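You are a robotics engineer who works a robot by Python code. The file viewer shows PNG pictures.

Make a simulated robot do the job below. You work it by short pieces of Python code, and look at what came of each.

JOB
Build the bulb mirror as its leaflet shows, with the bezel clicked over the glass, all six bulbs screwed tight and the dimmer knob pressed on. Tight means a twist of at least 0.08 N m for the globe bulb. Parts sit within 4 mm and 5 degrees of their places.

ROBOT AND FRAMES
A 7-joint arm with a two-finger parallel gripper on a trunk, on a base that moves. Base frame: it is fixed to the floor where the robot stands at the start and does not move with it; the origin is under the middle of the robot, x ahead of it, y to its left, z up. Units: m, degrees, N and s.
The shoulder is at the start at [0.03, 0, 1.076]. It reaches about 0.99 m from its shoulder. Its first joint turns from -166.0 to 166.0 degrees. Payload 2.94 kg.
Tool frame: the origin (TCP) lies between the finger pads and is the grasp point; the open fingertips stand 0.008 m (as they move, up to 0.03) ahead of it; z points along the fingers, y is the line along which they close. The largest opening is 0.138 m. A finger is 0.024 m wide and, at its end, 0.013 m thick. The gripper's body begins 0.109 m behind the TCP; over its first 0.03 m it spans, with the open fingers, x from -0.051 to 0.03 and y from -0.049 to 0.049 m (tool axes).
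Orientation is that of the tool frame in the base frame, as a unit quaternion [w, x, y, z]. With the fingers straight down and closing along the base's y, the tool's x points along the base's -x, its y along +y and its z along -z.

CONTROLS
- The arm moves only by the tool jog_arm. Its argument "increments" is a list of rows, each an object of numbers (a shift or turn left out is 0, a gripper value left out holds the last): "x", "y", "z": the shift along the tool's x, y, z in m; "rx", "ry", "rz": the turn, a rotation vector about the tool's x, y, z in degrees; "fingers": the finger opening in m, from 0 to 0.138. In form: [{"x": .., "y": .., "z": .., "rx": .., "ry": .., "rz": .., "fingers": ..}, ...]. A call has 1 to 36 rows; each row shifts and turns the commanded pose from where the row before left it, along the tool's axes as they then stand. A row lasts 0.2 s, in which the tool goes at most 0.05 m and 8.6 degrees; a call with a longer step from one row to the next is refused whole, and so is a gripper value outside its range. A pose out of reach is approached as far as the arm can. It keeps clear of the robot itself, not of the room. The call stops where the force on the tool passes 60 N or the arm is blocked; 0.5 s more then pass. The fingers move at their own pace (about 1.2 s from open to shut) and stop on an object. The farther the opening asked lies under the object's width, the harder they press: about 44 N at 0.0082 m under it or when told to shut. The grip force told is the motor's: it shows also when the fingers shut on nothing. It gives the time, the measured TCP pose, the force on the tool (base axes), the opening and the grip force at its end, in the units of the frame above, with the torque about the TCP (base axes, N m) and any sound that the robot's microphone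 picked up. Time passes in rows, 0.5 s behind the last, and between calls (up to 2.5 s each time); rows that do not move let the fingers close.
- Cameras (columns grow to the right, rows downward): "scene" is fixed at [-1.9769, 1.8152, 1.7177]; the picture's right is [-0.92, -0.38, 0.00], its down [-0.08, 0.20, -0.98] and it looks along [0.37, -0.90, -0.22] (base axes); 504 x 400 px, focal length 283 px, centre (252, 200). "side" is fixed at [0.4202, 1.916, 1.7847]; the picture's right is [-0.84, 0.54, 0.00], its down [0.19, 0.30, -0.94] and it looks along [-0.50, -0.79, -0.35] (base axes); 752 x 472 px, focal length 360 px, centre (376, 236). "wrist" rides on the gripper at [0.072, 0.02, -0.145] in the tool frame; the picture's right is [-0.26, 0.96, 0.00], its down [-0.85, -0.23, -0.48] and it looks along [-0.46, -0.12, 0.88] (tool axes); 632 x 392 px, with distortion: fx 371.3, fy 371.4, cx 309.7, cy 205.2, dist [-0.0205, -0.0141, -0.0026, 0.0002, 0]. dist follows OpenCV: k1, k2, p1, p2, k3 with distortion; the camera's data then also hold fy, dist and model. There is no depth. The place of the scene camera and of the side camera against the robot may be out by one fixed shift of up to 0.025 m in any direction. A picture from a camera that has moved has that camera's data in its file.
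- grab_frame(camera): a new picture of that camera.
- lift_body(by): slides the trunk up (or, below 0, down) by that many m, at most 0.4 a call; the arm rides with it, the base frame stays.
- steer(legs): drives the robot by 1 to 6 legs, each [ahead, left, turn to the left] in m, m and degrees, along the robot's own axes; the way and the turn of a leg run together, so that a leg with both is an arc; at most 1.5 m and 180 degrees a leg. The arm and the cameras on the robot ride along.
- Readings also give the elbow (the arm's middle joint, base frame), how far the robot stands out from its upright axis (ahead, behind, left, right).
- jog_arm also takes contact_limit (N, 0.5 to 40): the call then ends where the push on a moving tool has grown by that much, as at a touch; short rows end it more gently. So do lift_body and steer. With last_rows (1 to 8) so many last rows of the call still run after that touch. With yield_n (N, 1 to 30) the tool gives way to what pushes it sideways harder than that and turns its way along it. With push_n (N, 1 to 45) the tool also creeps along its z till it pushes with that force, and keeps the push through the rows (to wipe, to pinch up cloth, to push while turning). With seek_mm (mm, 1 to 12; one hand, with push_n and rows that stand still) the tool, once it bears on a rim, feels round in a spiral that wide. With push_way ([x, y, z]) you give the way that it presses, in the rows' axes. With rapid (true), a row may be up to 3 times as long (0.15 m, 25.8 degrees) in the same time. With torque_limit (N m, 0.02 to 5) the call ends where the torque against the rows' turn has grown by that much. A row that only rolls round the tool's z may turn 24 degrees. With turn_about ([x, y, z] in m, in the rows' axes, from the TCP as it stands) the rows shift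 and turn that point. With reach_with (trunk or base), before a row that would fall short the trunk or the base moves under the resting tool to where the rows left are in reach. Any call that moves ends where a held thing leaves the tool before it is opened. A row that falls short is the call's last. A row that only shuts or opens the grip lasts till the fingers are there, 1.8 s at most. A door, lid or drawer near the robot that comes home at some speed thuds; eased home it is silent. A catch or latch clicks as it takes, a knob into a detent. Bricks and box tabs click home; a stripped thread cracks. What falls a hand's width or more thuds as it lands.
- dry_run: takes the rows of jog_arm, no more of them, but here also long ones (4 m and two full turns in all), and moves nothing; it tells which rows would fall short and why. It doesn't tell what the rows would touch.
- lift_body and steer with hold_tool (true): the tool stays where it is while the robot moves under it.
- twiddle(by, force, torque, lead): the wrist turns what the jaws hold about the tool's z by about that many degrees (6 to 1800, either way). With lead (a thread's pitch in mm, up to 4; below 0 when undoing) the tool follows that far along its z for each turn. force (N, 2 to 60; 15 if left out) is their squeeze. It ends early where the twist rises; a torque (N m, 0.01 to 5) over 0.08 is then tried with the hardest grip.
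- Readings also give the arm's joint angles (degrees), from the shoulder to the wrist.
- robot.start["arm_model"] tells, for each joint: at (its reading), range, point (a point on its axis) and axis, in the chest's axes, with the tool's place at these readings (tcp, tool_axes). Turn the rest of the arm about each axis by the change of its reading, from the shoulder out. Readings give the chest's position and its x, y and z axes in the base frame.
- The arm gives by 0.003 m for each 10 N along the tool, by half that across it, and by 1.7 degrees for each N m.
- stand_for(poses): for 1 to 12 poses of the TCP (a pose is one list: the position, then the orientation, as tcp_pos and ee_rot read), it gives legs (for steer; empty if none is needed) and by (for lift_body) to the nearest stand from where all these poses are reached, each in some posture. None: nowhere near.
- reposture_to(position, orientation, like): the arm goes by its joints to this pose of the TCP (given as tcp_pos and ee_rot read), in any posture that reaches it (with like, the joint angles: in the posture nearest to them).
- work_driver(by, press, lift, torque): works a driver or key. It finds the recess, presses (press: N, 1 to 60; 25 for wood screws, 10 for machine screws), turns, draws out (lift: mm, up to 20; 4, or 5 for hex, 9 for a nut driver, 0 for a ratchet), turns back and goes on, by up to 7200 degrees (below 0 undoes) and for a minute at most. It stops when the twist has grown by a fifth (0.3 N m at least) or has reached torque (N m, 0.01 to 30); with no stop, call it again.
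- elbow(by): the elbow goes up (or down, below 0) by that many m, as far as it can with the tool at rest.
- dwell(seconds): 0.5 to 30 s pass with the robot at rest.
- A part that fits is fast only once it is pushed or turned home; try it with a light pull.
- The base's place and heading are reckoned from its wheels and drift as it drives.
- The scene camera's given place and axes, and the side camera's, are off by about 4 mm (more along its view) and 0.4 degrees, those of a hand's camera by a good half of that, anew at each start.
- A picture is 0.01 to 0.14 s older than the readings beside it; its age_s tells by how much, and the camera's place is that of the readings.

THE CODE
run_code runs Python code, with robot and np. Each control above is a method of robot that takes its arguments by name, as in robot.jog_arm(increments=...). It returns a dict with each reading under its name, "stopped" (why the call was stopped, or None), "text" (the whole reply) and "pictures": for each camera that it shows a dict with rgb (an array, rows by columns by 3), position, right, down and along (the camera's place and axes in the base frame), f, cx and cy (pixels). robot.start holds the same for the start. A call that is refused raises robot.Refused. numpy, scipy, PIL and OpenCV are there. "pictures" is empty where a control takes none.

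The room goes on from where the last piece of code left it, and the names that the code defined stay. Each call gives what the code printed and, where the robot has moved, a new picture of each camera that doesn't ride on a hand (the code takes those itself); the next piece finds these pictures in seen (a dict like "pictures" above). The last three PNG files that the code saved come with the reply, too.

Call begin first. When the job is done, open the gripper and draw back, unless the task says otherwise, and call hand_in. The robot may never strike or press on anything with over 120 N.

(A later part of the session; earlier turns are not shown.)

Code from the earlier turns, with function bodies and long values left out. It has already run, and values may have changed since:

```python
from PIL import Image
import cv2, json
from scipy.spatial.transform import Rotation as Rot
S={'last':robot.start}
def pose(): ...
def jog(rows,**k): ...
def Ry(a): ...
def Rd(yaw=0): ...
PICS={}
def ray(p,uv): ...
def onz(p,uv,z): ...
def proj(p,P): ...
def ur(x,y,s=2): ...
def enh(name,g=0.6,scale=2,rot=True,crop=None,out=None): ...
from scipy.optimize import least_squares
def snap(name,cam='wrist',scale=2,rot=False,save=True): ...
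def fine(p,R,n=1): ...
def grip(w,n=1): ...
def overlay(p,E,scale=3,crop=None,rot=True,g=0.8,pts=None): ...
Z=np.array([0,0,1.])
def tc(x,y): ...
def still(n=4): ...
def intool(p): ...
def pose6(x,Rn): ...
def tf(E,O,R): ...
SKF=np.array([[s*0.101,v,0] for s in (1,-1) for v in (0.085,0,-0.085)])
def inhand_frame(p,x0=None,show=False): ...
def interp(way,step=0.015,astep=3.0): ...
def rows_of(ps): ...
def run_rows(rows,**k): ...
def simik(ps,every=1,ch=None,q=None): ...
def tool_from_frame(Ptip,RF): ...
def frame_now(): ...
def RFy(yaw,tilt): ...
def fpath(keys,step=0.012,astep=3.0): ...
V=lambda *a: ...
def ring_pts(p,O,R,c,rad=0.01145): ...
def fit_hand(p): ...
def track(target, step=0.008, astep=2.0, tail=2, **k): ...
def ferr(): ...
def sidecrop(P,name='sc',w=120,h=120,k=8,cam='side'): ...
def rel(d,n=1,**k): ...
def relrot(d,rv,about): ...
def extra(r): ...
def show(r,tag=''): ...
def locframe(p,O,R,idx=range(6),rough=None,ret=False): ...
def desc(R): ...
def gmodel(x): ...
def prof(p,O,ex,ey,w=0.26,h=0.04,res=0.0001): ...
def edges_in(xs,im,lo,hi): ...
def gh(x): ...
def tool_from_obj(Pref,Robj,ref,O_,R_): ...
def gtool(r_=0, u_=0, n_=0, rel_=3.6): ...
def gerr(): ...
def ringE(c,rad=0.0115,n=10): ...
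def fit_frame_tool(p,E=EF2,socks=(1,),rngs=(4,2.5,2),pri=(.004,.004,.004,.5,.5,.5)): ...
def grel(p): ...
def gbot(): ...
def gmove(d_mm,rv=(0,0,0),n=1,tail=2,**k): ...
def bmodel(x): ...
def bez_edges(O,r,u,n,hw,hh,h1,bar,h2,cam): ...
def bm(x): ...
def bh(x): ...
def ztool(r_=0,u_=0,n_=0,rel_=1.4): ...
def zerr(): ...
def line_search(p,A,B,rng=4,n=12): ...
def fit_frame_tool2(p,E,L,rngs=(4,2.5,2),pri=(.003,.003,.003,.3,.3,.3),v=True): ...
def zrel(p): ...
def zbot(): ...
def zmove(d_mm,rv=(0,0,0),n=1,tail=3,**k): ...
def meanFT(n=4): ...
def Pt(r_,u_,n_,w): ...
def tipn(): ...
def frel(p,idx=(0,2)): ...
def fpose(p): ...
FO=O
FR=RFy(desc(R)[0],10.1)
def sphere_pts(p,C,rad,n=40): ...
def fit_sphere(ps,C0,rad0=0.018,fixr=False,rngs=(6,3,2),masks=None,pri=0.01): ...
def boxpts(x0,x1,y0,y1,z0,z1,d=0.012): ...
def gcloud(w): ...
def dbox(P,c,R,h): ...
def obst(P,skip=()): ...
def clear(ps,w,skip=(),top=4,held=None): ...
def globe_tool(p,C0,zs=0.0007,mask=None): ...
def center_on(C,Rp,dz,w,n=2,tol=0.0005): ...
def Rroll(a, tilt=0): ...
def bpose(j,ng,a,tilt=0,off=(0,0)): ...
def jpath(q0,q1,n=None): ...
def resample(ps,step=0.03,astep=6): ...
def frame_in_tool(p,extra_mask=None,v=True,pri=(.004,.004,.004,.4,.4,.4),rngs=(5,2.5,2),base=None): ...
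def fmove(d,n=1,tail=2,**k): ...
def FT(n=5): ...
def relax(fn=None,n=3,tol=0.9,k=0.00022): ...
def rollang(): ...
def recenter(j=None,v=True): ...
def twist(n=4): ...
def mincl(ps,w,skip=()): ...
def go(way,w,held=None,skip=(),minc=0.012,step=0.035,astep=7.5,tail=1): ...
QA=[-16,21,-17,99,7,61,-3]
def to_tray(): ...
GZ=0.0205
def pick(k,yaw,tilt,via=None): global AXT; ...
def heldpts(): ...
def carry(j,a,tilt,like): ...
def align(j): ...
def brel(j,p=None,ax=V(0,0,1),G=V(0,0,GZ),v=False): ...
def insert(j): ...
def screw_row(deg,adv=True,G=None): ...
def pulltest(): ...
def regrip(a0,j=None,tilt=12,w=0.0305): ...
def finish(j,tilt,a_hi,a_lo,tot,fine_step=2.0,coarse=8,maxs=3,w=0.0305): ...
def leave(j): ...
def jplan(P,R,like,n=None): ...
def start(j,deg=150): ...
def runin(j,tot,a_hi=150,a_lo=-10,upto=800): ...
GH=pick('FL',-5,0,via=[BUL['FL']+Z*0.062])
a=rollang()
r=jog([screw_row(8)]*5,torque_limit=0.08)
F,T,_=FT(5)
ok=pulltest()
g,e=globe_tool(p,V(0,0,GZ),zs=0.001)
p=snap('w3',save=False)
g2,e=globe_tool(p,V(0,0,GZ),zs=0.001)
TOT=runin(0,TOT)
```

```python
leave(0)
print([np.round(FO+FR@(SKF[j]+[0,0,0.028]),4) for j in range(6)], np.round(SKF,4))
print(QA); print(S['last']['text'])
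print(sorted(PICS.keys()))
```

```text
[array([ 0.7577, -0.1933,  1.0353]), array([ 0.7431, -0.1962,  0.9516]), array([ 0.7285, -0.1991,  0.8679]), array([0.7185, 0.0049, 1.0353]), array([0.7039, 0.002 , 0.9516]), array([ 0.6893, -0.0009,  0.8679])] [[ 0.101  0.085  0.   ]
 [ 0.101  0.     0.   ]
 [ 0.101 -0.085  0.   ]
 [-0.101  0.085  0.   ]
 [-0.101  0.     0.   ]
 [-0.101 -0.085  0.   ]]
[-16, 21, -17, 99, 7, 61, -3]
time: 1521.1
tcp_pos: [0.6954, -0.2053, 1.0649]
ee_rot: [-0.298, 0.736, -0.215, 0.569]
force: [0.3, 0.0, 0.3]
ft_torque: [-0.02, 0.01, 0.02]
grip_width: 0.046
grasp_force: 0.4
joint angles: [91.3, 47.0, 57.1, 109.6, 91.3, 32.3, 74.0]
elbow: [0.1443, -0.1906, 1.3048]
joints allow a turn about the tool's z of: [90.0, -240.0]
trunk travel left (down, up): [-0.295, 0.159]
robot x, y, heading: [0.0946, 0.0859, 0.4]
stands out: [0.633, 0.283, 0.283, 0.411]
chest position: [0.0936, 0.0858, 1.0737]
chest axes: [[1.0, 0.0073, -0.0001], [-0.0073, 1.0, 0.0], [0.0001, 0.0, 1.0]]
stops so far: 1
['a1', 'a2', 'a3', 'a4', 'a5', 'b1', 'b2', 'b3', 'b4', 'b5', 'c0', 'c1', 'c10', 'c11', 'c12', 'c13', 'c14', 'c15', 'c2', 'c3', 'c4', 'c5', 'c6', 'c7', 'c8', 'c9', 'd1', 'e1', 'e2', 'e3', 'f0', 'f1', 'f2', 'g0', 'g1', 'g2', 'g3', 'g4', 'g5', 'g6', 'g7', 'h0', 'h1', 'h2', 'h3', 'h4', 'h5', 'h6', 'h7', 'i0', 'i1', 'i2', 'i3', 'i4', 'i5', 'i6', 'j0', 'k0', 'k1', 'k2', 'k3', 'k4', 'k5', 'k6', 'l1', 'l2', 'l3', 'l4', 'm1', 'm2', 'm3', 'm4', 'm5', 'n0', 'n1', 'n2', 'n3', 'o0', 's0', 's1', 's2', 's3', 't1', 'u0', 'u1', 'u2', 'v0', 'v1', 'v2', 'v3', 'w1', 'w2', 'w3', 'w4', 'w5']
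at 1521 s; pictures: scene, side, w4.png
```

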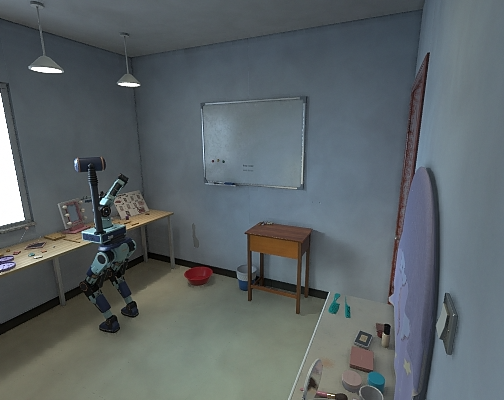

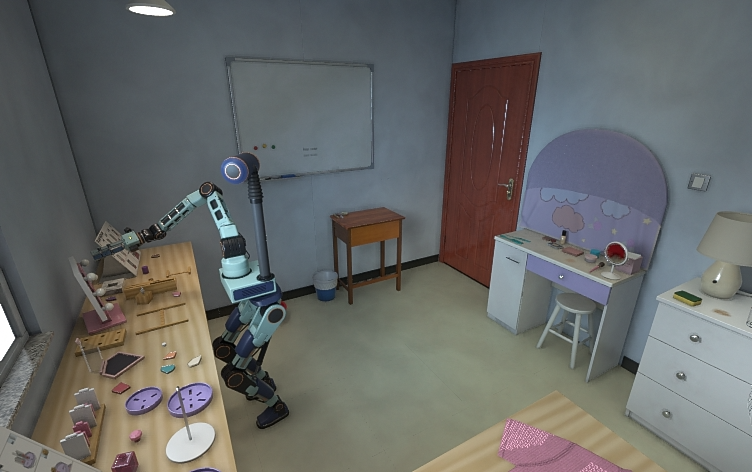

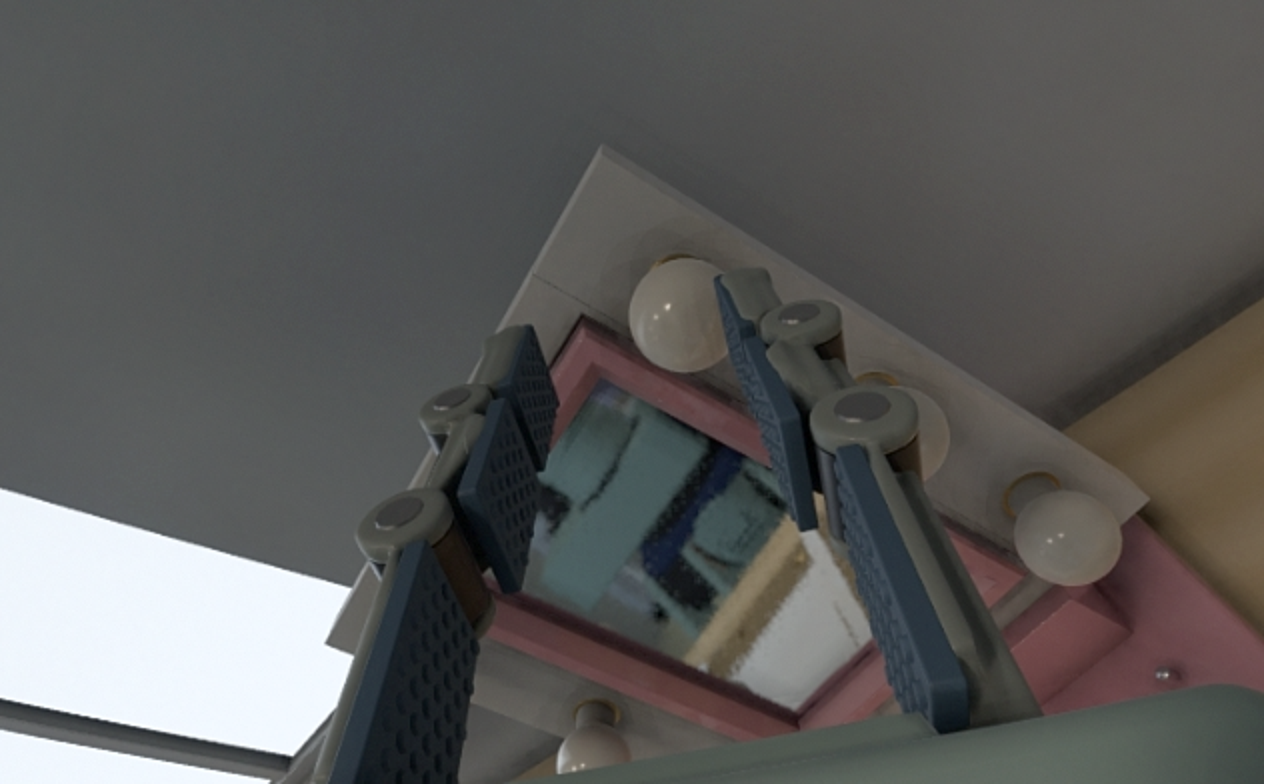

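```python
p,R=pose(); go([(p+FR[:,2]*0.05,R)],0.046,minc=0.004)
P1,R1=V(0.56,-0.25,1.02),Rd(-35)
jp,q=jplan(P1,R1,[40,25,0,100,0,60,0]); print(np.round(q)); print([np.round(a[0],2).tolist() for a in jp[::4]])
clear(interp([pose()]+list(jp[1:]),0.035,7.5),0.046)
```

```text
clear: [('fing', 's0', 21, 0), ('fing', 'bezel', 56, 0), ('fing', 's1', 63, 0)]
  at [0.6463, -0.2153, 1.0741] err [-0.8 -0.4  0.4] [98.8, 43.2, 57.7, 114.0, 86.9, 36.9, 77.6]
[39. 30.  1. 79. -1. 72. -2.]
[[0.65, -0.22, 1.07], [0.66, -0.18, 1.04], [0.65, -0.16, 1.0], [0.62, -0.16, 0.98], [0.58, -0.21, 0.98]]
  clear: [('fing', 's0', 39, 9), ('fing', 's1', 50, 15), ('fing', 'bezel', 66, 14), ('fing', 'frame', 75, 14)]
at 1522 s; pictures: scene, side
```

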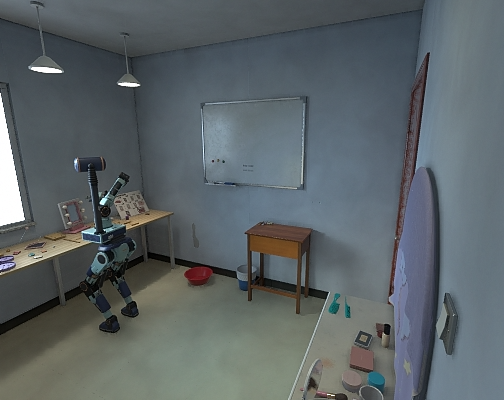

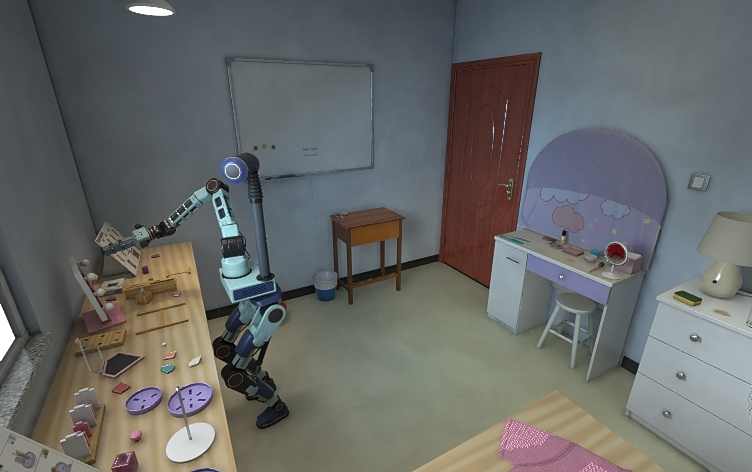

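```python
go(jp[1:],0.046,minc=0.025)
go([(V(0.54,-0.40,0.97),Rd(-35))],0.046,minc=0.025); grip(0.07)
p=snap('q0',save=False); enh('q0',0.9,rot=True)
```

```text
clear: [('fing', 's0', 39, 9), ('fing', 's1', 50, 15), ('fing', 'bezel', 66, 14)]
  at [0.5597, -0.2495, 1.0207] err [-0.3  0.5  0.7] [60.8, 33.7, 35.6, 78.6, -19.8, 73.8, 11.0]
  clear: [('fing', 'org', 132, 4), ('fing', 's0', 143, 0), ('fing', 's1', 143, 0)]
  at [0.5372, -0.402, 0.9675] err [-2.8 -2.  -2.5] [63.9, 52.0, 31.3, 53.8, -24.4, 79.9, -3.3]
at 1533 s; pictures: scene, side, q0.png
```

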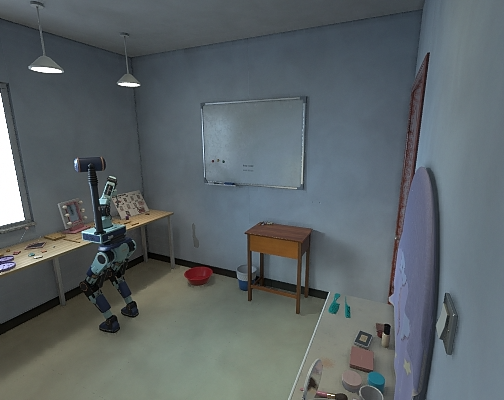

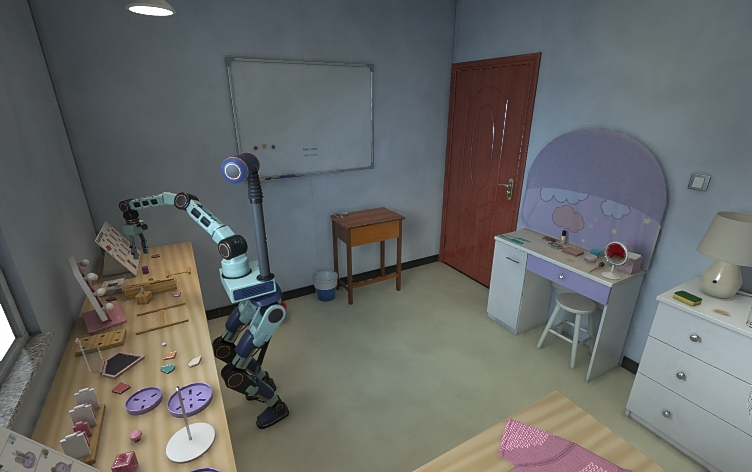

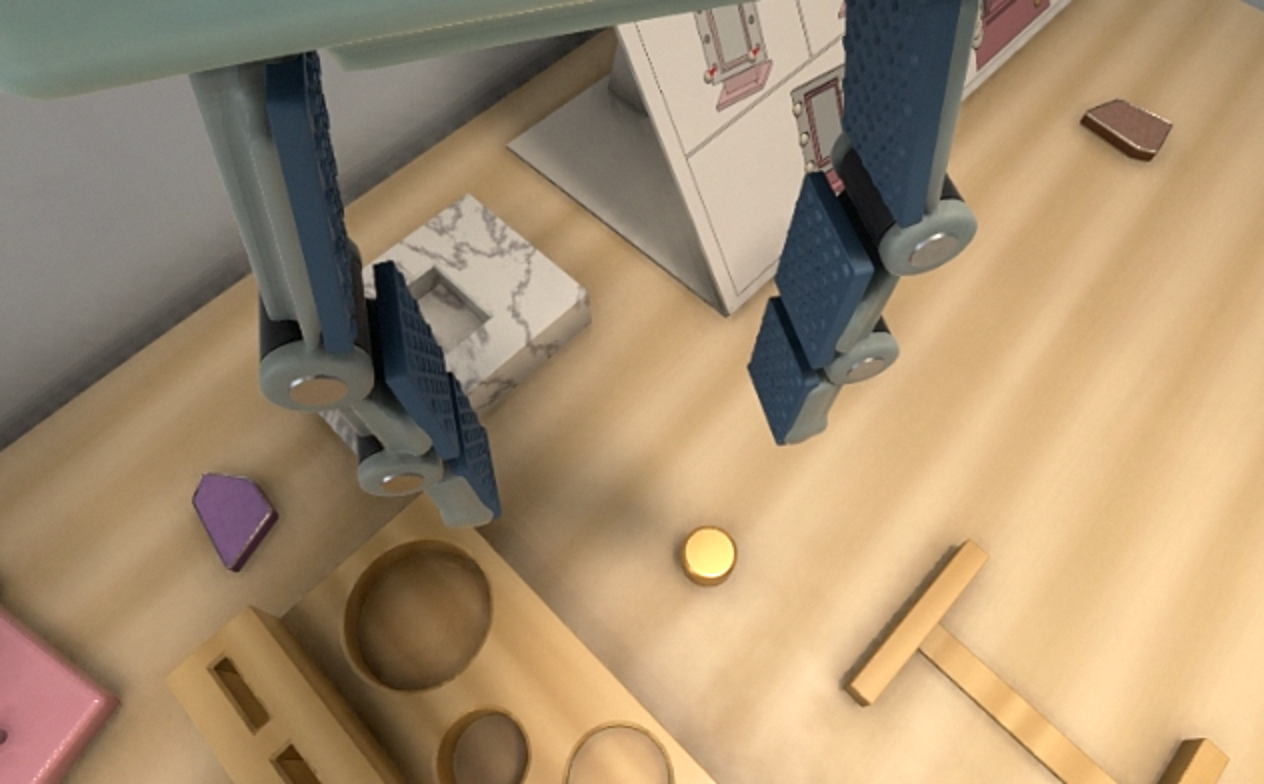

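```python
SH=V(0.707,-0.176,0.788)
for yaw in (11,0,-10,-20):
  for tilt in (15,22,30,38):
    Rk=Rd(yaw)@Ry(-tilt); Pk=V(SH[0],SH[1],0.779+0.009)-Rk[:,2]*0.026
    print(yaw,tilt,end=''); clear([(Pk,Rk),(Pk+Z*0.015,Rk)],0.03,skip=('plate','table'))
```

```text
11 15  clear: [('fing', 's2', 0, 1), ('body', 's1', 0, 1), ('fing', 'blk', 7, 0), ('fing', 'frame', 27, 1)]
11 22  clear: [('fing', 's2', 7, 1), ('fing', 'blk', 8, 0), ('body', 's1', 18, 1), ('fing', 'frame', 28, 1)]
11 30  clear: [('fing', 'blk', 8, 0), ('fing', 's2', 14, 1), ('fing', 'frame', 27, 1), ('cam', 'atom', 31, 0)]
11 38  clear: [('fing', 'blk', 9, 0), ('cam', 'atom', 19, 0), ('fing', 's2', 21, 1), ('fing', 'frame', 27, 1)]
0 15  clear: [('fing', 'blk', 2, 0), ('fing', 's2', 5, 1), ('body', 's1', 5, 1), ('fing', 'frame', 21, 1)]
0 22  clear: [('fing', 'blk', 3, 0), ('fing', 's2', 11, 1), ('body', 's1', 22, 1), ('fing', 'frame', 23, 1)]
0 30  clear: [('fing', 'blk', 3, 0), ('fing', 's2', 18, 1), ('fing', 'frame', 23, 1), ('fing', 'bezel', 28, 1)]
0 38  clear: [('fing', 'blk', 4, 0), ('cam', 'atom', 18, 0), ('fing', 'frame', 22, 1), ('fing', 's2', 25, 1)]
-10 15  clear: [('fing', 'blk', -2, 0), ('body', 's1', 8, 1), ('fing', 's2', 8, 1), ('fing', 'bezel', 15, 0)]
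-10 22  clear: [('fing', 'blk', -1, 0), ('fing', 's2', 14, 1), ('fing', 'frame', 18, 1), ('fing', 'bezel', 19, 1)]
-10 30  clear: [('fing', 'blk', -1, 0), ('fing', 'frame', 20, 1), ('fing', 's2', 22, 1), ('fing', 'bezel', 23, 1)]
-10 38  clear: [('fing', 'blk', 0, 0), ('fing', 'frame', 19, 1), ('fing', 'bezel', 26, 1), ('cam', 'atom', 28, 0)]
-20 15  clear: [('fing', 'blk', -5, 0), ('fing', 'bezel', 9, 0), ('body', 'bezel', 9, 0), ('body', 's1', 10, 1)]
-20 22  clear: [('fing', 'blk', -5, 0), ('fing', 'frame', 13, 1), ('fing', 'bezel', 15, 1), ('fing', 's2', 17, 1)]
-20 30  clear: [('fing', 'blk', -4, 0), ('fing', 'frame', 16, 1), ('fing', 'bezel', 18, 1), ('fing', 's2', 24, 1)]
-20 38  clear: [('fing', 'blk', -4, 0), ('fing', 'frame', 16, 1), ('fing', 'bezel', 21, 1), ('fing', 's2', 31, 1)]
at 1533 s; pictures: none, as the robot has not moved
```

```python
p=PICS['q0']; print(onz(p,ur(709,553),0.775))
RK=Rd(11)@Ry(-30); PK=V(SH[0],SH[1],0.788)-RK[:,2]*0.026
grip(0.05)
go([(V(0.58,-0.26,0.98),Rd(-10)@Ry(-15)),(PK-RK[:,2]*0.12+Z*0.02,RK),(PK-RK[:,2]*0.05+Z*0.0,RK)],0.05,minc=0.01,tail=3)
p=snap('q1',save=False); enh('q1',0.8,rot=True)
```

```text
[ 0.5224 -0.434   0.775 ]
  clear: [('fing', 's2', 23, 12), ('fing', 'org', 32, 12), ('fing', 'blk', 41, 12)]
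  at [0.6726, -0.1825, 0.8556] err [2.9 0.8 1.8] [68.6, 49.4, 46.0, 99.8, -27.2, 22.2, -27.7]
at 1537 s; pictures: scene, side, q1.png
```

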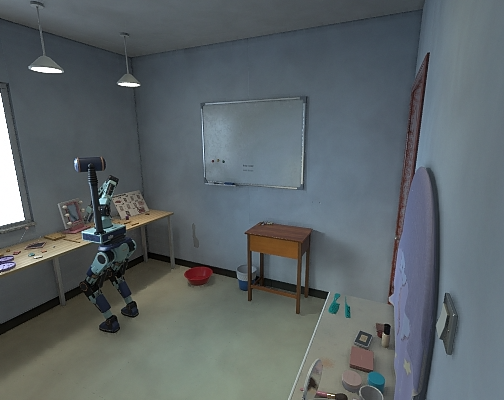

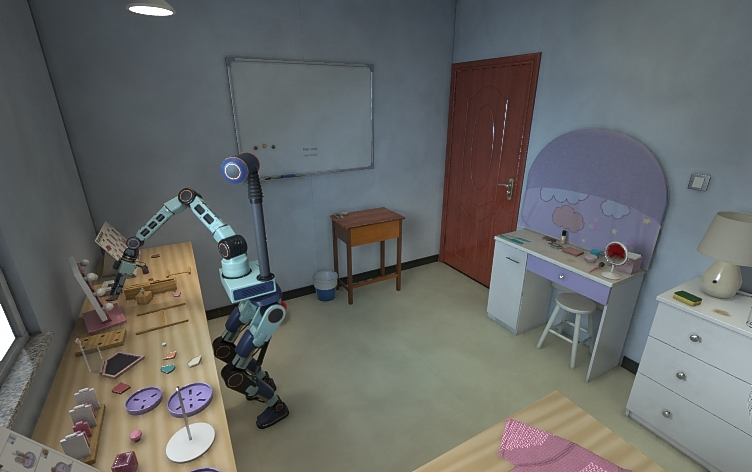

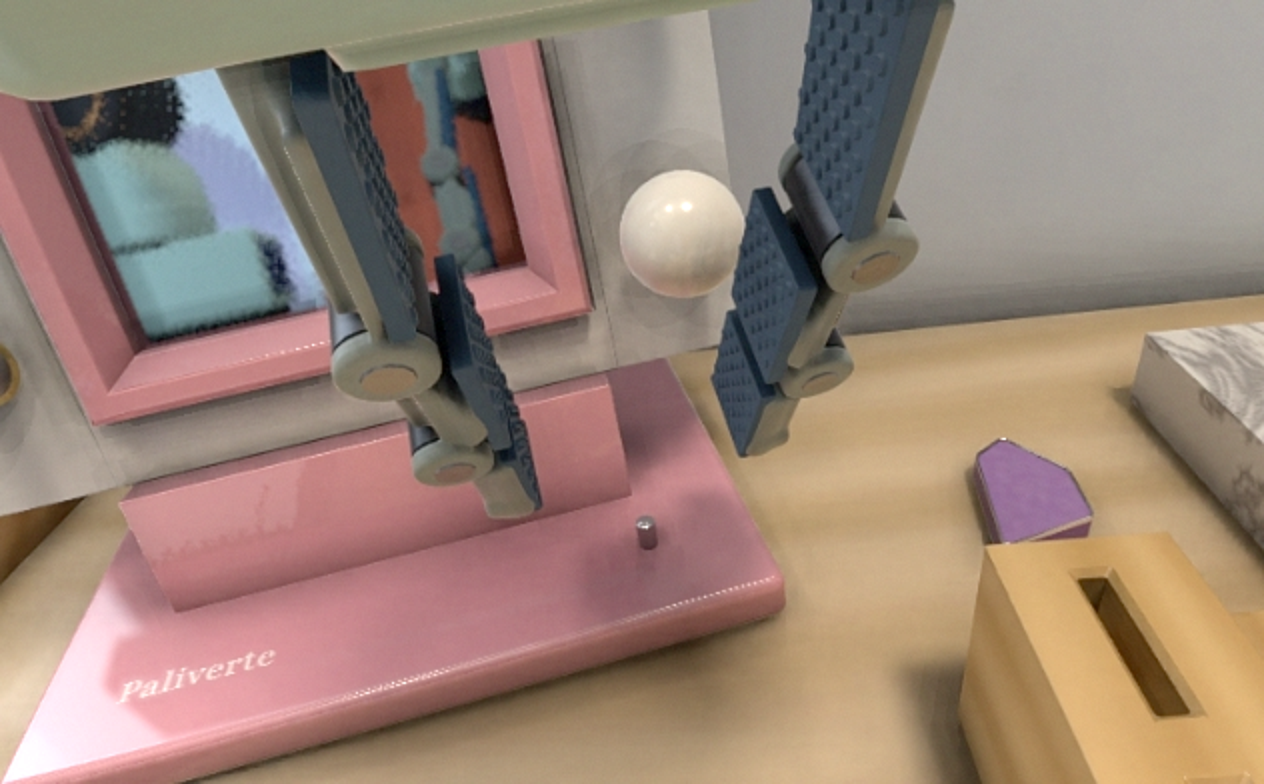

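```python
def crop_at(name,P,half=30,scale=8,g=0.8):
    p=PICS[name]; u=proj(p,np.array([P]))[0]; x,y=int(round(u[0])),int(round(u[1]))
    im=p['rgb'].astype(float)/255; im=np.pad(im,((half,half),(half,half),(0,0)))[y:y+2*half,x:x+2*half]
    im=(np.clip(im/np.percentile(im,99.9),0,1)**g*255).astype(np.uint8); im=cv2.resize(im,None,fx=scale,fy=scale,interpolation=cv2.INTER_CUBIC)
    return im,(x-half,y-half)
views=[('q2',PK-RK[:,2]*0.03,RK)]
for nm,yaw,tl,d in [('q3',-22,32,0.06),('q4',35,30,0.06),('q5',11,20,0.085)]:
    R_=Rd(yaw)@Ry(-tl); views.append((nm,SH-R_[:,2]*(0.026+d),R_))
for nm,P,R_ in views:
    go([(P,R_)],0.05,minc=0.01,tail=3,step=0.02,astep=5); snap(nm,save=False)
ims=[crop_at(n,SH-Z*0.004,half=24,scale=8) for n in ['q1','q2','q3','q4','q5']]; print([a[1] for a in ims])
Image.fromarray(np.vstack([np.hstack([a[0] for a in ims[:3]]),np.hstack([a[0] for a in ims[3:]]+[ims[0][0]*0])])).save('sh.png')
```

```text
clear: [('fing', 's2', 20, 0), ('fing', 'plate', 24, 2), ('fing', 'blk', 27, 2)]
  at [0.6804, -0.1807, 0.8346] err [ 0.9  0.6 -1.9] [65.8, 51.5, 43.6, 98.0, -28.0, 21.2, -27.1]
  clear: [('fing', 'plate', 22, 0), ('fing', 's2', 23, 0), ('fing', 'blk', 24, 3)]
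  at [0.6642, -0.1597, 0.8604] err [-0.5 -0.8 -0.5] [29.9, 32.7, 5.3, 112.5, -14.5, 2.9, 10.1]
  clear: [('fing', 's2', 14, 12), ('fing', 'bezel', 27, 0), ('fing', 'blk', 30, 0)]
  at [0.6722, -0.2018, 0.8651] err [ 0.4 -1.1  2.6] [75.3, 62.8, 59.7, 84.5, -30.1, 45.5, -55.4]
  clear: [('fing', 's2', 12, 3), ('fing', 'frame', 40, 0), ('fing', 'org', 44, 0)]
  at [0.6707, -0.1825, 0.8928] err [1.  0.7 0.5] [63.6, 46.4, 46.2, 91.5, -28.9, 39.9, -22.4]
[(289, 105), (289, 122), (291, 107), (292, 105), (287, 98)]
at 1546 s; pictures: scene, side, sh.png
```

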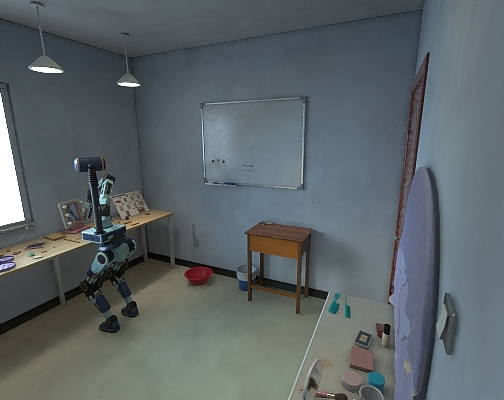

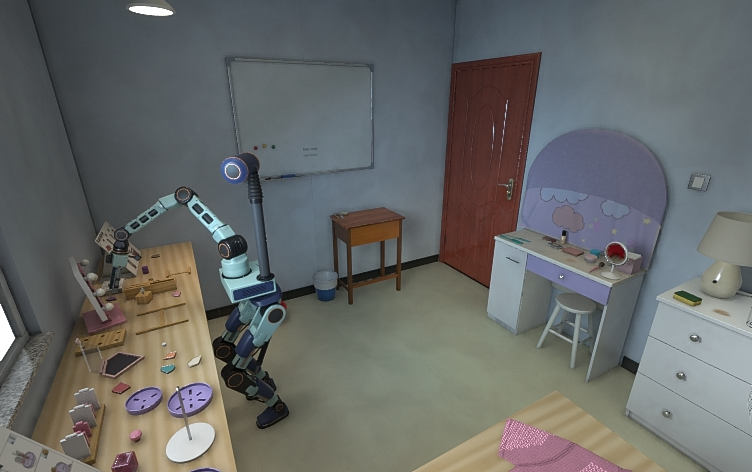

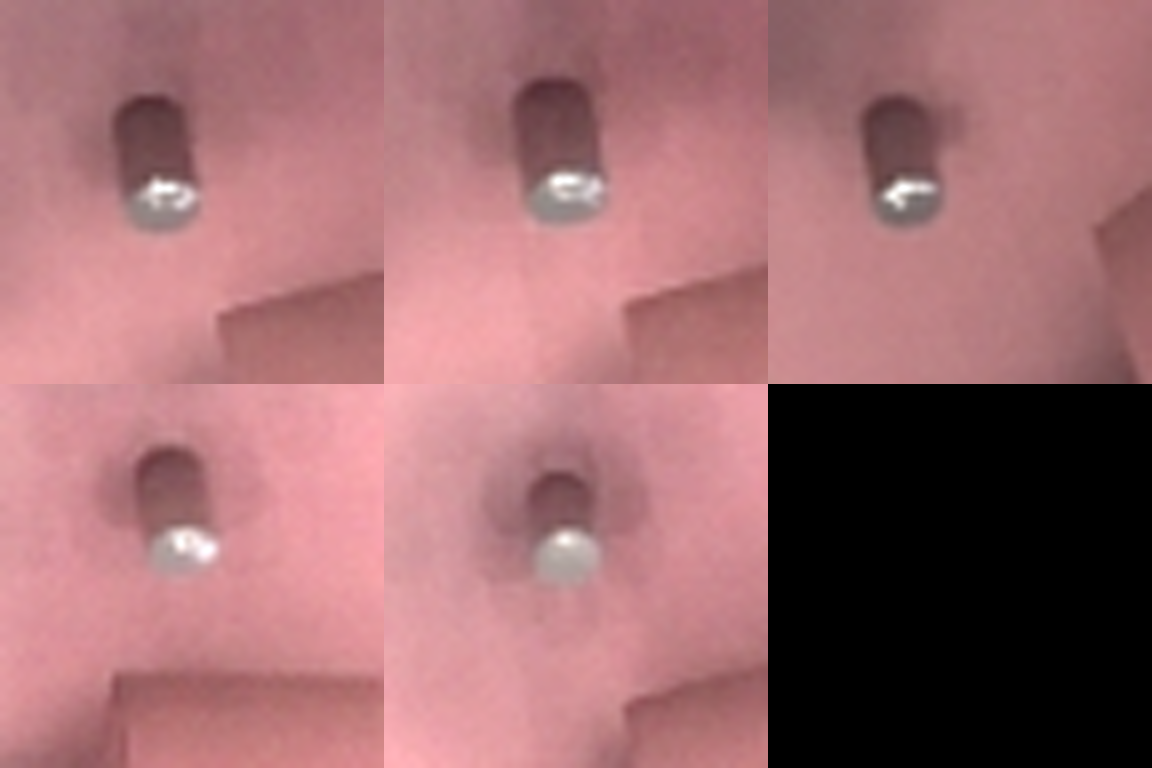

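```python
offs=[a[1] for a in ims]; nm=['q1','q2','q3','q4','q5']
top=[(162,205),(182,197),(140,201),(183,169),(183,174)]; bot=[(150,125),(169,107),(128,122),(169,89),(176,115)]
def tri2(obs):
    A=np.zeros((3,3));b=np.zeros(3); rs=[]
    for p,uv in obs:
        o,d=ray(p,uv); d=d/np.linalg.norm(d); M=np.eye(3)-np.outer(d,d); A+=M;b+=M@o; rs.append((o,M))
    X=np.linalg.solve(A,b); return X,[round(float(np.linalg.norm(M@(X-o))*1000),1) for o,M in rs]
for L in (top,bot):
    obs=[(PICS[n],(o[0]+(u[0]+.5)/8-.5,o[1]+(u[1]+.5)/8-.5)) for n,o,u in zip(nm,offs,L)]
    X,e=tri2(obs); print(np.round(X,4),e)
    print([np.round(onz(p,uv,0.788 if L is top else 0.778),4) for p,uv in obs])
print('dia',85/8*np.linalg.norm(PICS['q2']['position']-SH)/371)
```

```text
[ 0.7031 -0.1782  0.7865] [1.1, 1.5, 0.9, 1.3, 0.8]
[array([ 0.7029, -0.179 ,  0.788 ]), array([ 0.7029, -0.1771,  0.788 ]), array([ 0.7005, -0.1775,  0.788 ]), array([ 0.7007, -0.1803,  0.788 ]), array([ 0.7018, -0.1776,  0.788 ])]
[ 0.7031 -0.1781  0.7779] [1.3, 1.6, 0.7, 1.5, 0.9]
[array([ 0.7045, -0.1787,  0.778 ]), array([ 0.7045, -0.1768,  0.778 ]), array([ 0.7021, -0.1781,  0.778 ]), array([ 0.7017, -0.1797,  0.778 ]), array([ 0.7025, -0.1773,  0.778 ])]
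dia 0.0061190786236761
at 1546 s; pictures: none, as the robot has not moved
```

```python
SH=V(0.7031,-0.1782,0.7865); KN=V(0.5224,-0.434,0.768)
p,R=pose()
way=[(V(0.61,-0.21,0.96),Rd(5)@Ry(-25)),(V(0.52,-0.38,0.94),Rd(-30)@Ry(-25))]
go(way,0.05,minc=0.015)
views=[]
for n_,yaw,tl,d in [('r1',-50,25,0.08),('r2',-15,8,0.07),('r3',0,35,0.07),('r4',-15,30,0.05)]:
    R_=Rd(yaw)@Ry(-tl); views.append((n_,KN-R_[:,2]*(0.026+d),R_))
for n_,P,R_ in views:
    go([(P,R_)],0.05,minc=0.015,tail=3,step=0.02,astep=6); snap(n_,save=False)
ims=[crop_at(n,KN,half=40,scale=6) for n in ['r1','r2','r3','r4']]; print([a[1] for a in ims])
Image.fromarray(np.vstack([np.hstack([a[0] for a in ims[:2]]),np.hstack([a[0] for a in ims[2:]])])).save('kn.png'); enh('r4',0.9)
```

```text
clear: [('fing', 's2', 14, 0), ('fing', 'bezel', 50, 0), ('fing', 's1', 51, 0)]
Traceback (most recent call last):
  File "code137", line 4, in <module>
    go(way,0.05,minc=0.015)
    ~~^^^^^^^^^^^^^^^^^^^^^
  File "code100", line 9, in go
    assert m>minc,'too close'
           ^^^^^^
AssertionError: too close
at 1546 s; pictures: none, as the robot has not moved
```

```python
go(way,0.05,minc=0.012)
views=[]
for n_,yaw,tl,d in [('r1',-50,25,0.08),('r2',-15,8,0.07),('r3',0,35,0.07),('r4',-15,30,0.05)]:
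    R_=Rd(yaw)@Ry(-tl); views.append((n_,KN-R_[:,2]*(0.026+d),R_))
for n_,P,R_ in views:
    go([(P,R_)],0.05,minc=0.015,tail=3,step=0.02,astep=6); snap(n_,save=False)
ims=[crop_at(n,KN,half=40,scale=6) for n in ['r1','r2','r3','r4']]; print([a[1] for a in ims])
Image.fromarray(np.vstack([np.hstack([a[0] for a in ims[:2]]),np.hstack([a[0] for a in ims[2:]])])).save('kn.png'); enh('r4',0.9)
```

```text
clear: [('fing', 's2', 14, 0), ('fing', 'bezel', 50, 0), ('fing', 's1', 51, 0)]
  at [0.5216, -0.3816, 0.938] err [ 1.6 -1.6 -2. ] [82.4, 35.2, 38.4, 97.5, -21.9, 31.4, -6.9]
  clear: [('fing', 'org', 44, 5), ('fing', 'table', 60, 5), ('cam', 'org', 112, 5)]
  at [0.491, -0.3975, 0.8638] err [-2.6  2.2 -0.3] [66.5, 36.4, 16.7, 103.0, -26.1, 18.1, 18.3]
  clear: [('fing', 'org', 43, 0), ('fing', 'table', 59, 3), ('cam', 'org', 111, 0)]
  at [0.5103, -0.4315, 0.8644] err [ 0.8 -1.   1.3] [74.8, 54.6, 34.9, 70.3, -27.5, 57.0, -24.2]
  clear: [('fing', 'table', 44, 6), ('fing', 'org', 49, 6), ('cam', 'table', 124, 6)]
  at [0.4672, -0.4344, 0.8471] err [-0.1 -0.4  0.5] [105.2, 61.9, 55.0, 89.0, -21.8, 34.8, -58.5]
  clear: [('fing', 'table', 30, 3), ('fing', 'org', 36, 3), ('cam', 'org', 107, 3)]
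  at [0.4856, -0.4237, 0.8345] err [-0.1  0.5  0.7] [93.5, 52.1, 41.8, 95.4, -20.2, 22.8, -36.9]
[(276, 89), (275, 92), (275, 91), (275, 102)]
at 1555 s; pictures: scene, side, kn.png, r4.png
```

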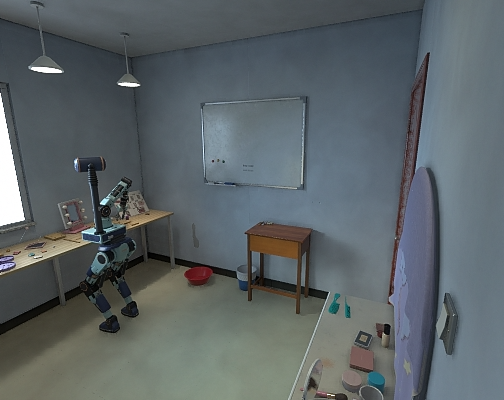

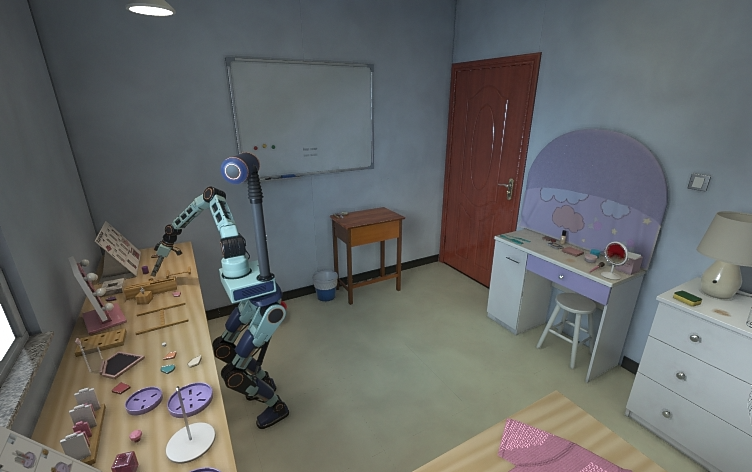

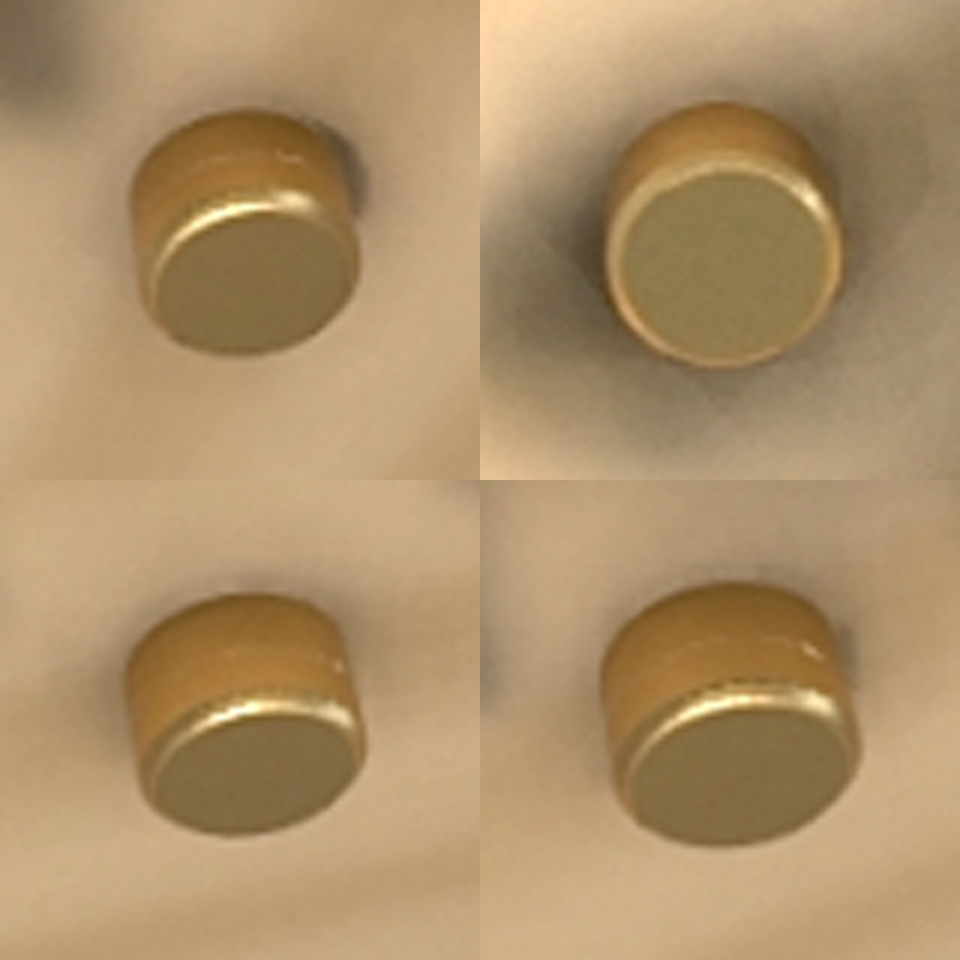

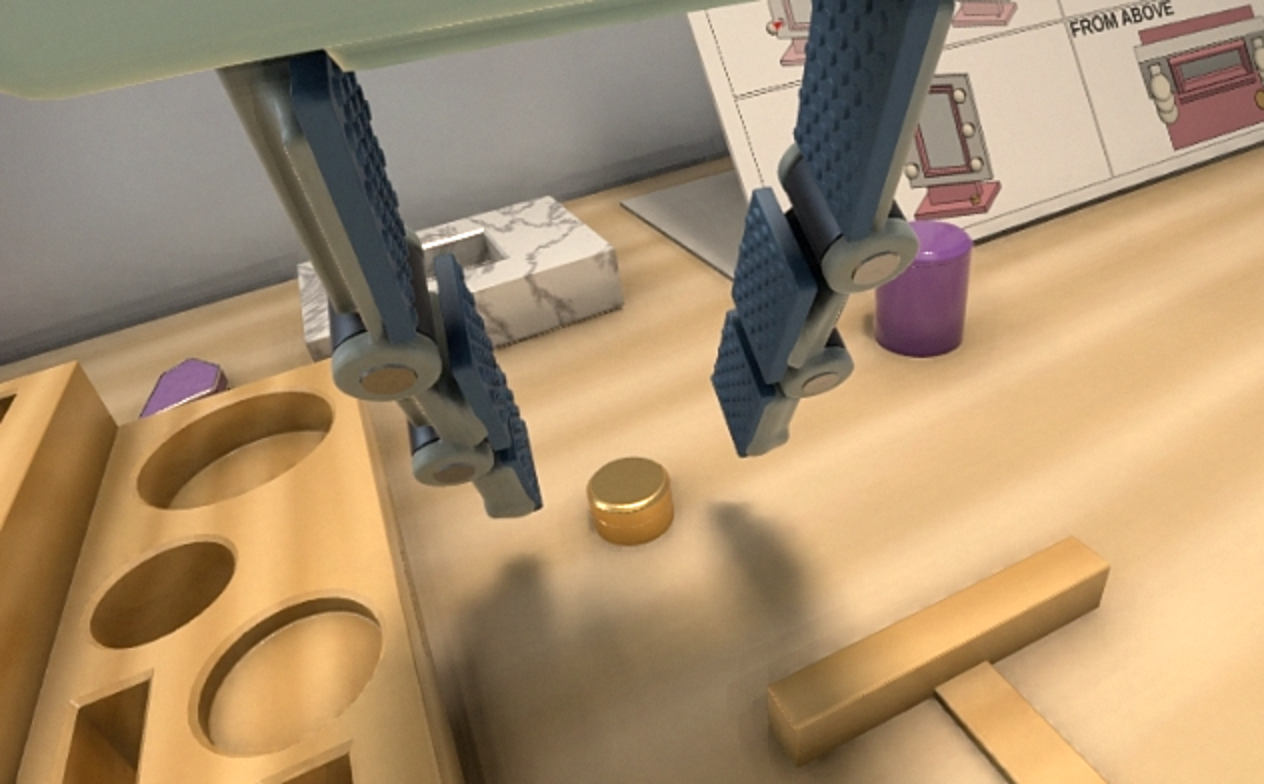

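```python
from scipy.spatial import ConvexHull
from scipy.ndimage import map_coordinates, gaussian_filter
def cyl_pts(B,ax,rad,h,fil=0.0015,n=72):
    ax=ax/np.linalg.norm(ax); e1=np.cross(ax,V(0,1,0)); e1/=np.linalg.norm(e1); e2=np.cross(ax,e1); th=np.linspace(0,2*np.pi,n,endpoint=False); c=np.outer(np.cos(th),e1)+np.outer(np.sin(th),e2)
    L=[B+c*rad]+[B+ax*(h-fil+fil*np.sin(a))+c*(rad-fil+fil*np.cos(a)) for a in (0,0.5,1.0,1.57)]
    return np.vstack(L)
def sil(p,pts):
    u=proj(p,pts); h=ConvexHull(u); return u[h.vertices],h.equations
def sil_meas(p,pts,rng=3,n=60,mask=None,chan=None):
    u,_=sil(p,pts); u=np.vstack([u,u[:1]]); s=np.r_[0,np.cumsum(np.linalg.norm(np.diff(u,axis=0),axis=1))]; t=np.linspace(0,s[-1],n,endpoint=False)
    q=np.c_[np.interp(t,s,u[:,0]),np.interp(t,s,u[:,1])]; tg=np.roll(q,-1,0)-np.roll(q,1,0); nn=np.c_[tg[:,1],-tg[:,0]]; nn/=np.linalg.norm(nn,axis=1)[:,None]
    im=p['rgb'].astype(float); out=[]; d=np.arange(-rng-1,rng+1.01,0.25)
    for a,b in zip(q,nn):
        if mask is not None and mask[int(a[1]),int(a[0])]: continue
        xy=a+np.outer(d,b); v=np.stack([map_coordinates(im[...,c],[xy[:,1],xy[:,0]],order=1) for c in range(3)],1)
        g=np.linalg.norm(v[8:]-v[:-8],axis=1) if chan is None else (v[8:]-v[:-8])@np.array(chan); k=g.argmax()
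        if g[k]>12 and 0<k<len(g)-1: out.append(a+b*d[4+k])
    return np.array(out)
def sil_res(p,pts,m):
    _,eq=sil(p,pts); return (m@eq[:,:2].T+eq[:,2]).max(1)
ps=[PICS[n] for n in ['r1','r2','r3','r4']]
x=np.r_[0.5224,-0.434,0.760,0.0125,0.015,np.zeros(8)]
def cp(x,i): return cyl_pts(x[:3]+ps[i]['right']*x[5+2*i]+ps[i]['down']*x[6+2*i],Z,x[3],x[4])
for rng in (4,2.5,1.5):
    Ms=[sil_meas(p,cp(x,i),rng) for i,p in enumerate(ps)]
    s=least_squares(lambda x:np.r_[np.concatenate([sil_res(p,cp(x,i),Ms[i])/0.4 for i,p in enumerate(ps)]),x[5:]/0.0007,(x[2]-0.7595)/0.001],x,x_scale=1e-3,loss='soft_l1'); x=s.x
print(np.round(x*1000,2),np.median(abs(s.fun))*.4)
oo=[]
for i,n in enumerate(['r1','r2','r3','r4']):
    im,o=crop_at(n,KN,40,6); im=np.ascontiguousarray(im); u,_=sil(ps[i],cp(x,i)); cv2.polylines(im,[((u-o+.5)*6-.5).round().astype(np.int32)],True,(0,255,0),1); oo.append(im)
Image.fromarray(np.vstack([np.hstack(oo[:2]),np.hstack(oo[2:])])).save('kn.png')
```

```text
[ 522.24 -433.56  760.82   13.03   14.16   -0.12   -0.19   -0.4    -0.26    0.13   -0.03    0.48    0.32] 0.180324300903834
at 1555 s; pictures: kn.png
```

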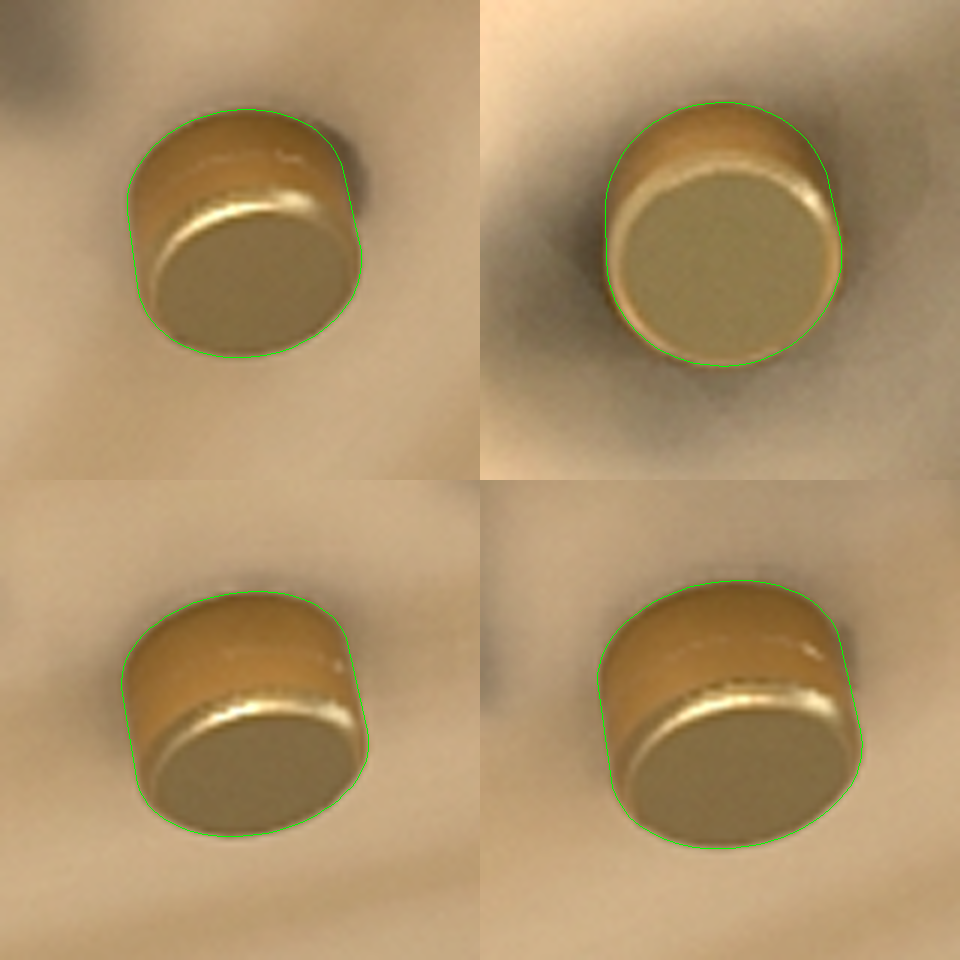

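```python
KB=V(0.5222,-0.4336,0.7603); KR,KH=0.013,0.014
c30,s30=np.cos(np.radians(30)),0.5; HF=V(-c30,0,s30); DN=V(s30,0,c30)
BT=V(0.012,0,0.0305)+0.006*HF+0.002*DN; print(BT)
def knob_tool(p,B0,ax=None,rad=KR,mask=None,free_ax=False,rngs=(5,3,1.5),zp=0.001):
    q=intool(p); ax=-DN if ax is None else ax; x=np.zeros(5)
    def pts(x): return cyl_pts(B0+x[:3],Rot.from_rotvec([x[3],x[4],0]).apply(ax),rad,KH)
    for rng in rngs:
        M=sil_meas(q,pts(x),rng,mask=mask,n=80)
        s=least_squares(lambda x:np.r_[sil_res(q,pts(x),M)/0.4,x[:3]@ax/zp,x[:3]/0.005,x[3:]/(0.05 if free_ax else 1e-4)],x,x_scale=1e-3,loss='cauchy'); x=s.x
    return B0+x[:3],Rot.from_rotvec([x[3],x[4],0]).apply(ax),float(np.median(abs(s.fun[:len(M)]))*.4),len(M)
def kshow(p,B,ax,name='kn',crop=(240,90,400,230),scale=6,pts=None):
    q=intool(p); im=overlay(q,[],scale,None,rot=False,g=0.7,pts=pts); u,_=sil(q,cyl_pts(B,ax,KR,KH)); cv2.polylines(im,[((u+.5)*scale-.5).round().astype(np.int32)],True,(0,255,0),1)
    Image.fromarray(np.ascontiguousarray(im[crop[1]*scale:crop[3]*scale,crop[0]*scale:crop[2]*scale][::-1,::-1])).save(name+'.png')
RN=Rd(-15)@Ry(-30); print(np.round(RN@DN,3)); PN=KB-RN@BT
grip(0.04)
go([(PN+Z*0.022,RN)],0.04,minc=0.005,tail=2,step=0.01); fine(PN+Z*0.022,RN)
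p=snap('r5',save=False); tp,tR=pose(); B,ax,e,n=knob_tool(p,tR.T@(KB-tp),tR.T@Z); print(np.round((B-BT-DN*0.022)*1000,1),e,n); kshow(p,B,ax)
```

```text
[0.0078 0.     0.0352]
[-0.  0. -1.]
  clear: [('fing', 'table', 13, 4), ('fing', 'org', 37, 3), ('cam', 'org', 87, 4)]
  at [0.5123, -0.4302, 0.8177] err [0.6 0.6 1. ] [88.9, 55.4, 39.8, 90.6, -20.7, 23.0, -35.9]
[-0.8 -0.1  0.1] 0.23379650420567089 70
at 1557 s; pictures: scene, side, kn.png
```

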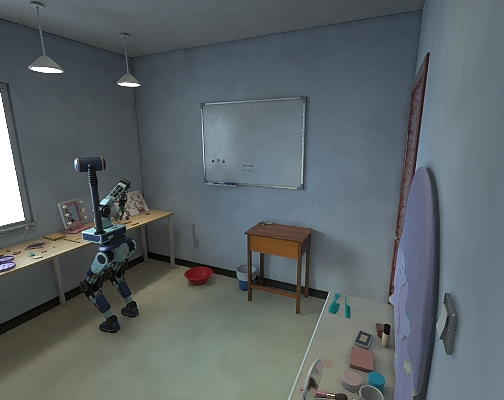

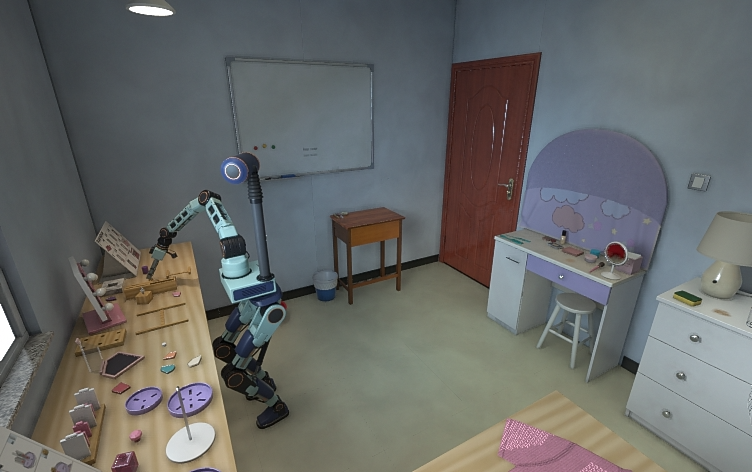

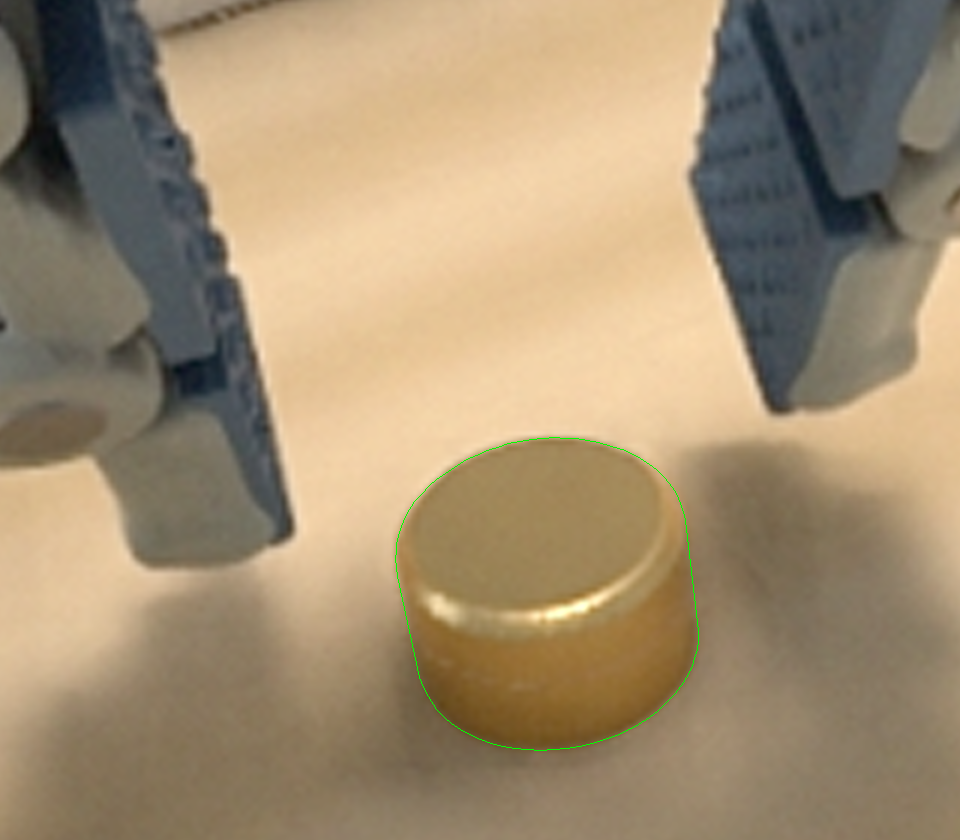

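```python
r=jog(rel(-Z*0.016,8),contact_limit=3); print(r['stopped'])
r=jog(rel(-Z*0.010,20),contact_limit=2.5); show(r); print(r['stopped'],np.round((pose()[0]-PN)*1000,1))
F,T,_=FT(3); print(np.round(FR@F,1))
r=jog(rel(Z*0.0025,2)+[{}]*2); show(r); print(np.round((pose()[0]-PN)*1000,1))
p=snap('r5',save=False); tp,tR=pose(); B,ax,e,n=knob_tool(p,tR.T@(KB-tp),tR.T@Z); print(np.round((B-BT)*1000,1),e,n); kshow(p,B,ax)
```

```text
None
 pos [0.5118, -0.4315, 0.7916] q [0.253, 0.126, 0.959, -0.036] F [0.2, -0.5, -0.4] T [0.03, 0.0, -0.01] w 0.0399 gf 0.1
None [ 0.1 -0.7 -3.1]
[-0.1 -0.   0.3]
 pos [0.5114, -0.4303, 0.7949] q [0.253, 0.125, 0.959, -0.035] F [0.52, 0.17, -0.42] T [-0.01, 0.04, -0.01] w 0.0399 gf 0.1
[-0.3  0.5  0.2]
[-2.  -0.2 -0.2] 0.23856200398927285 67
at 1565 s; pictures: scene, side, kn.png
```

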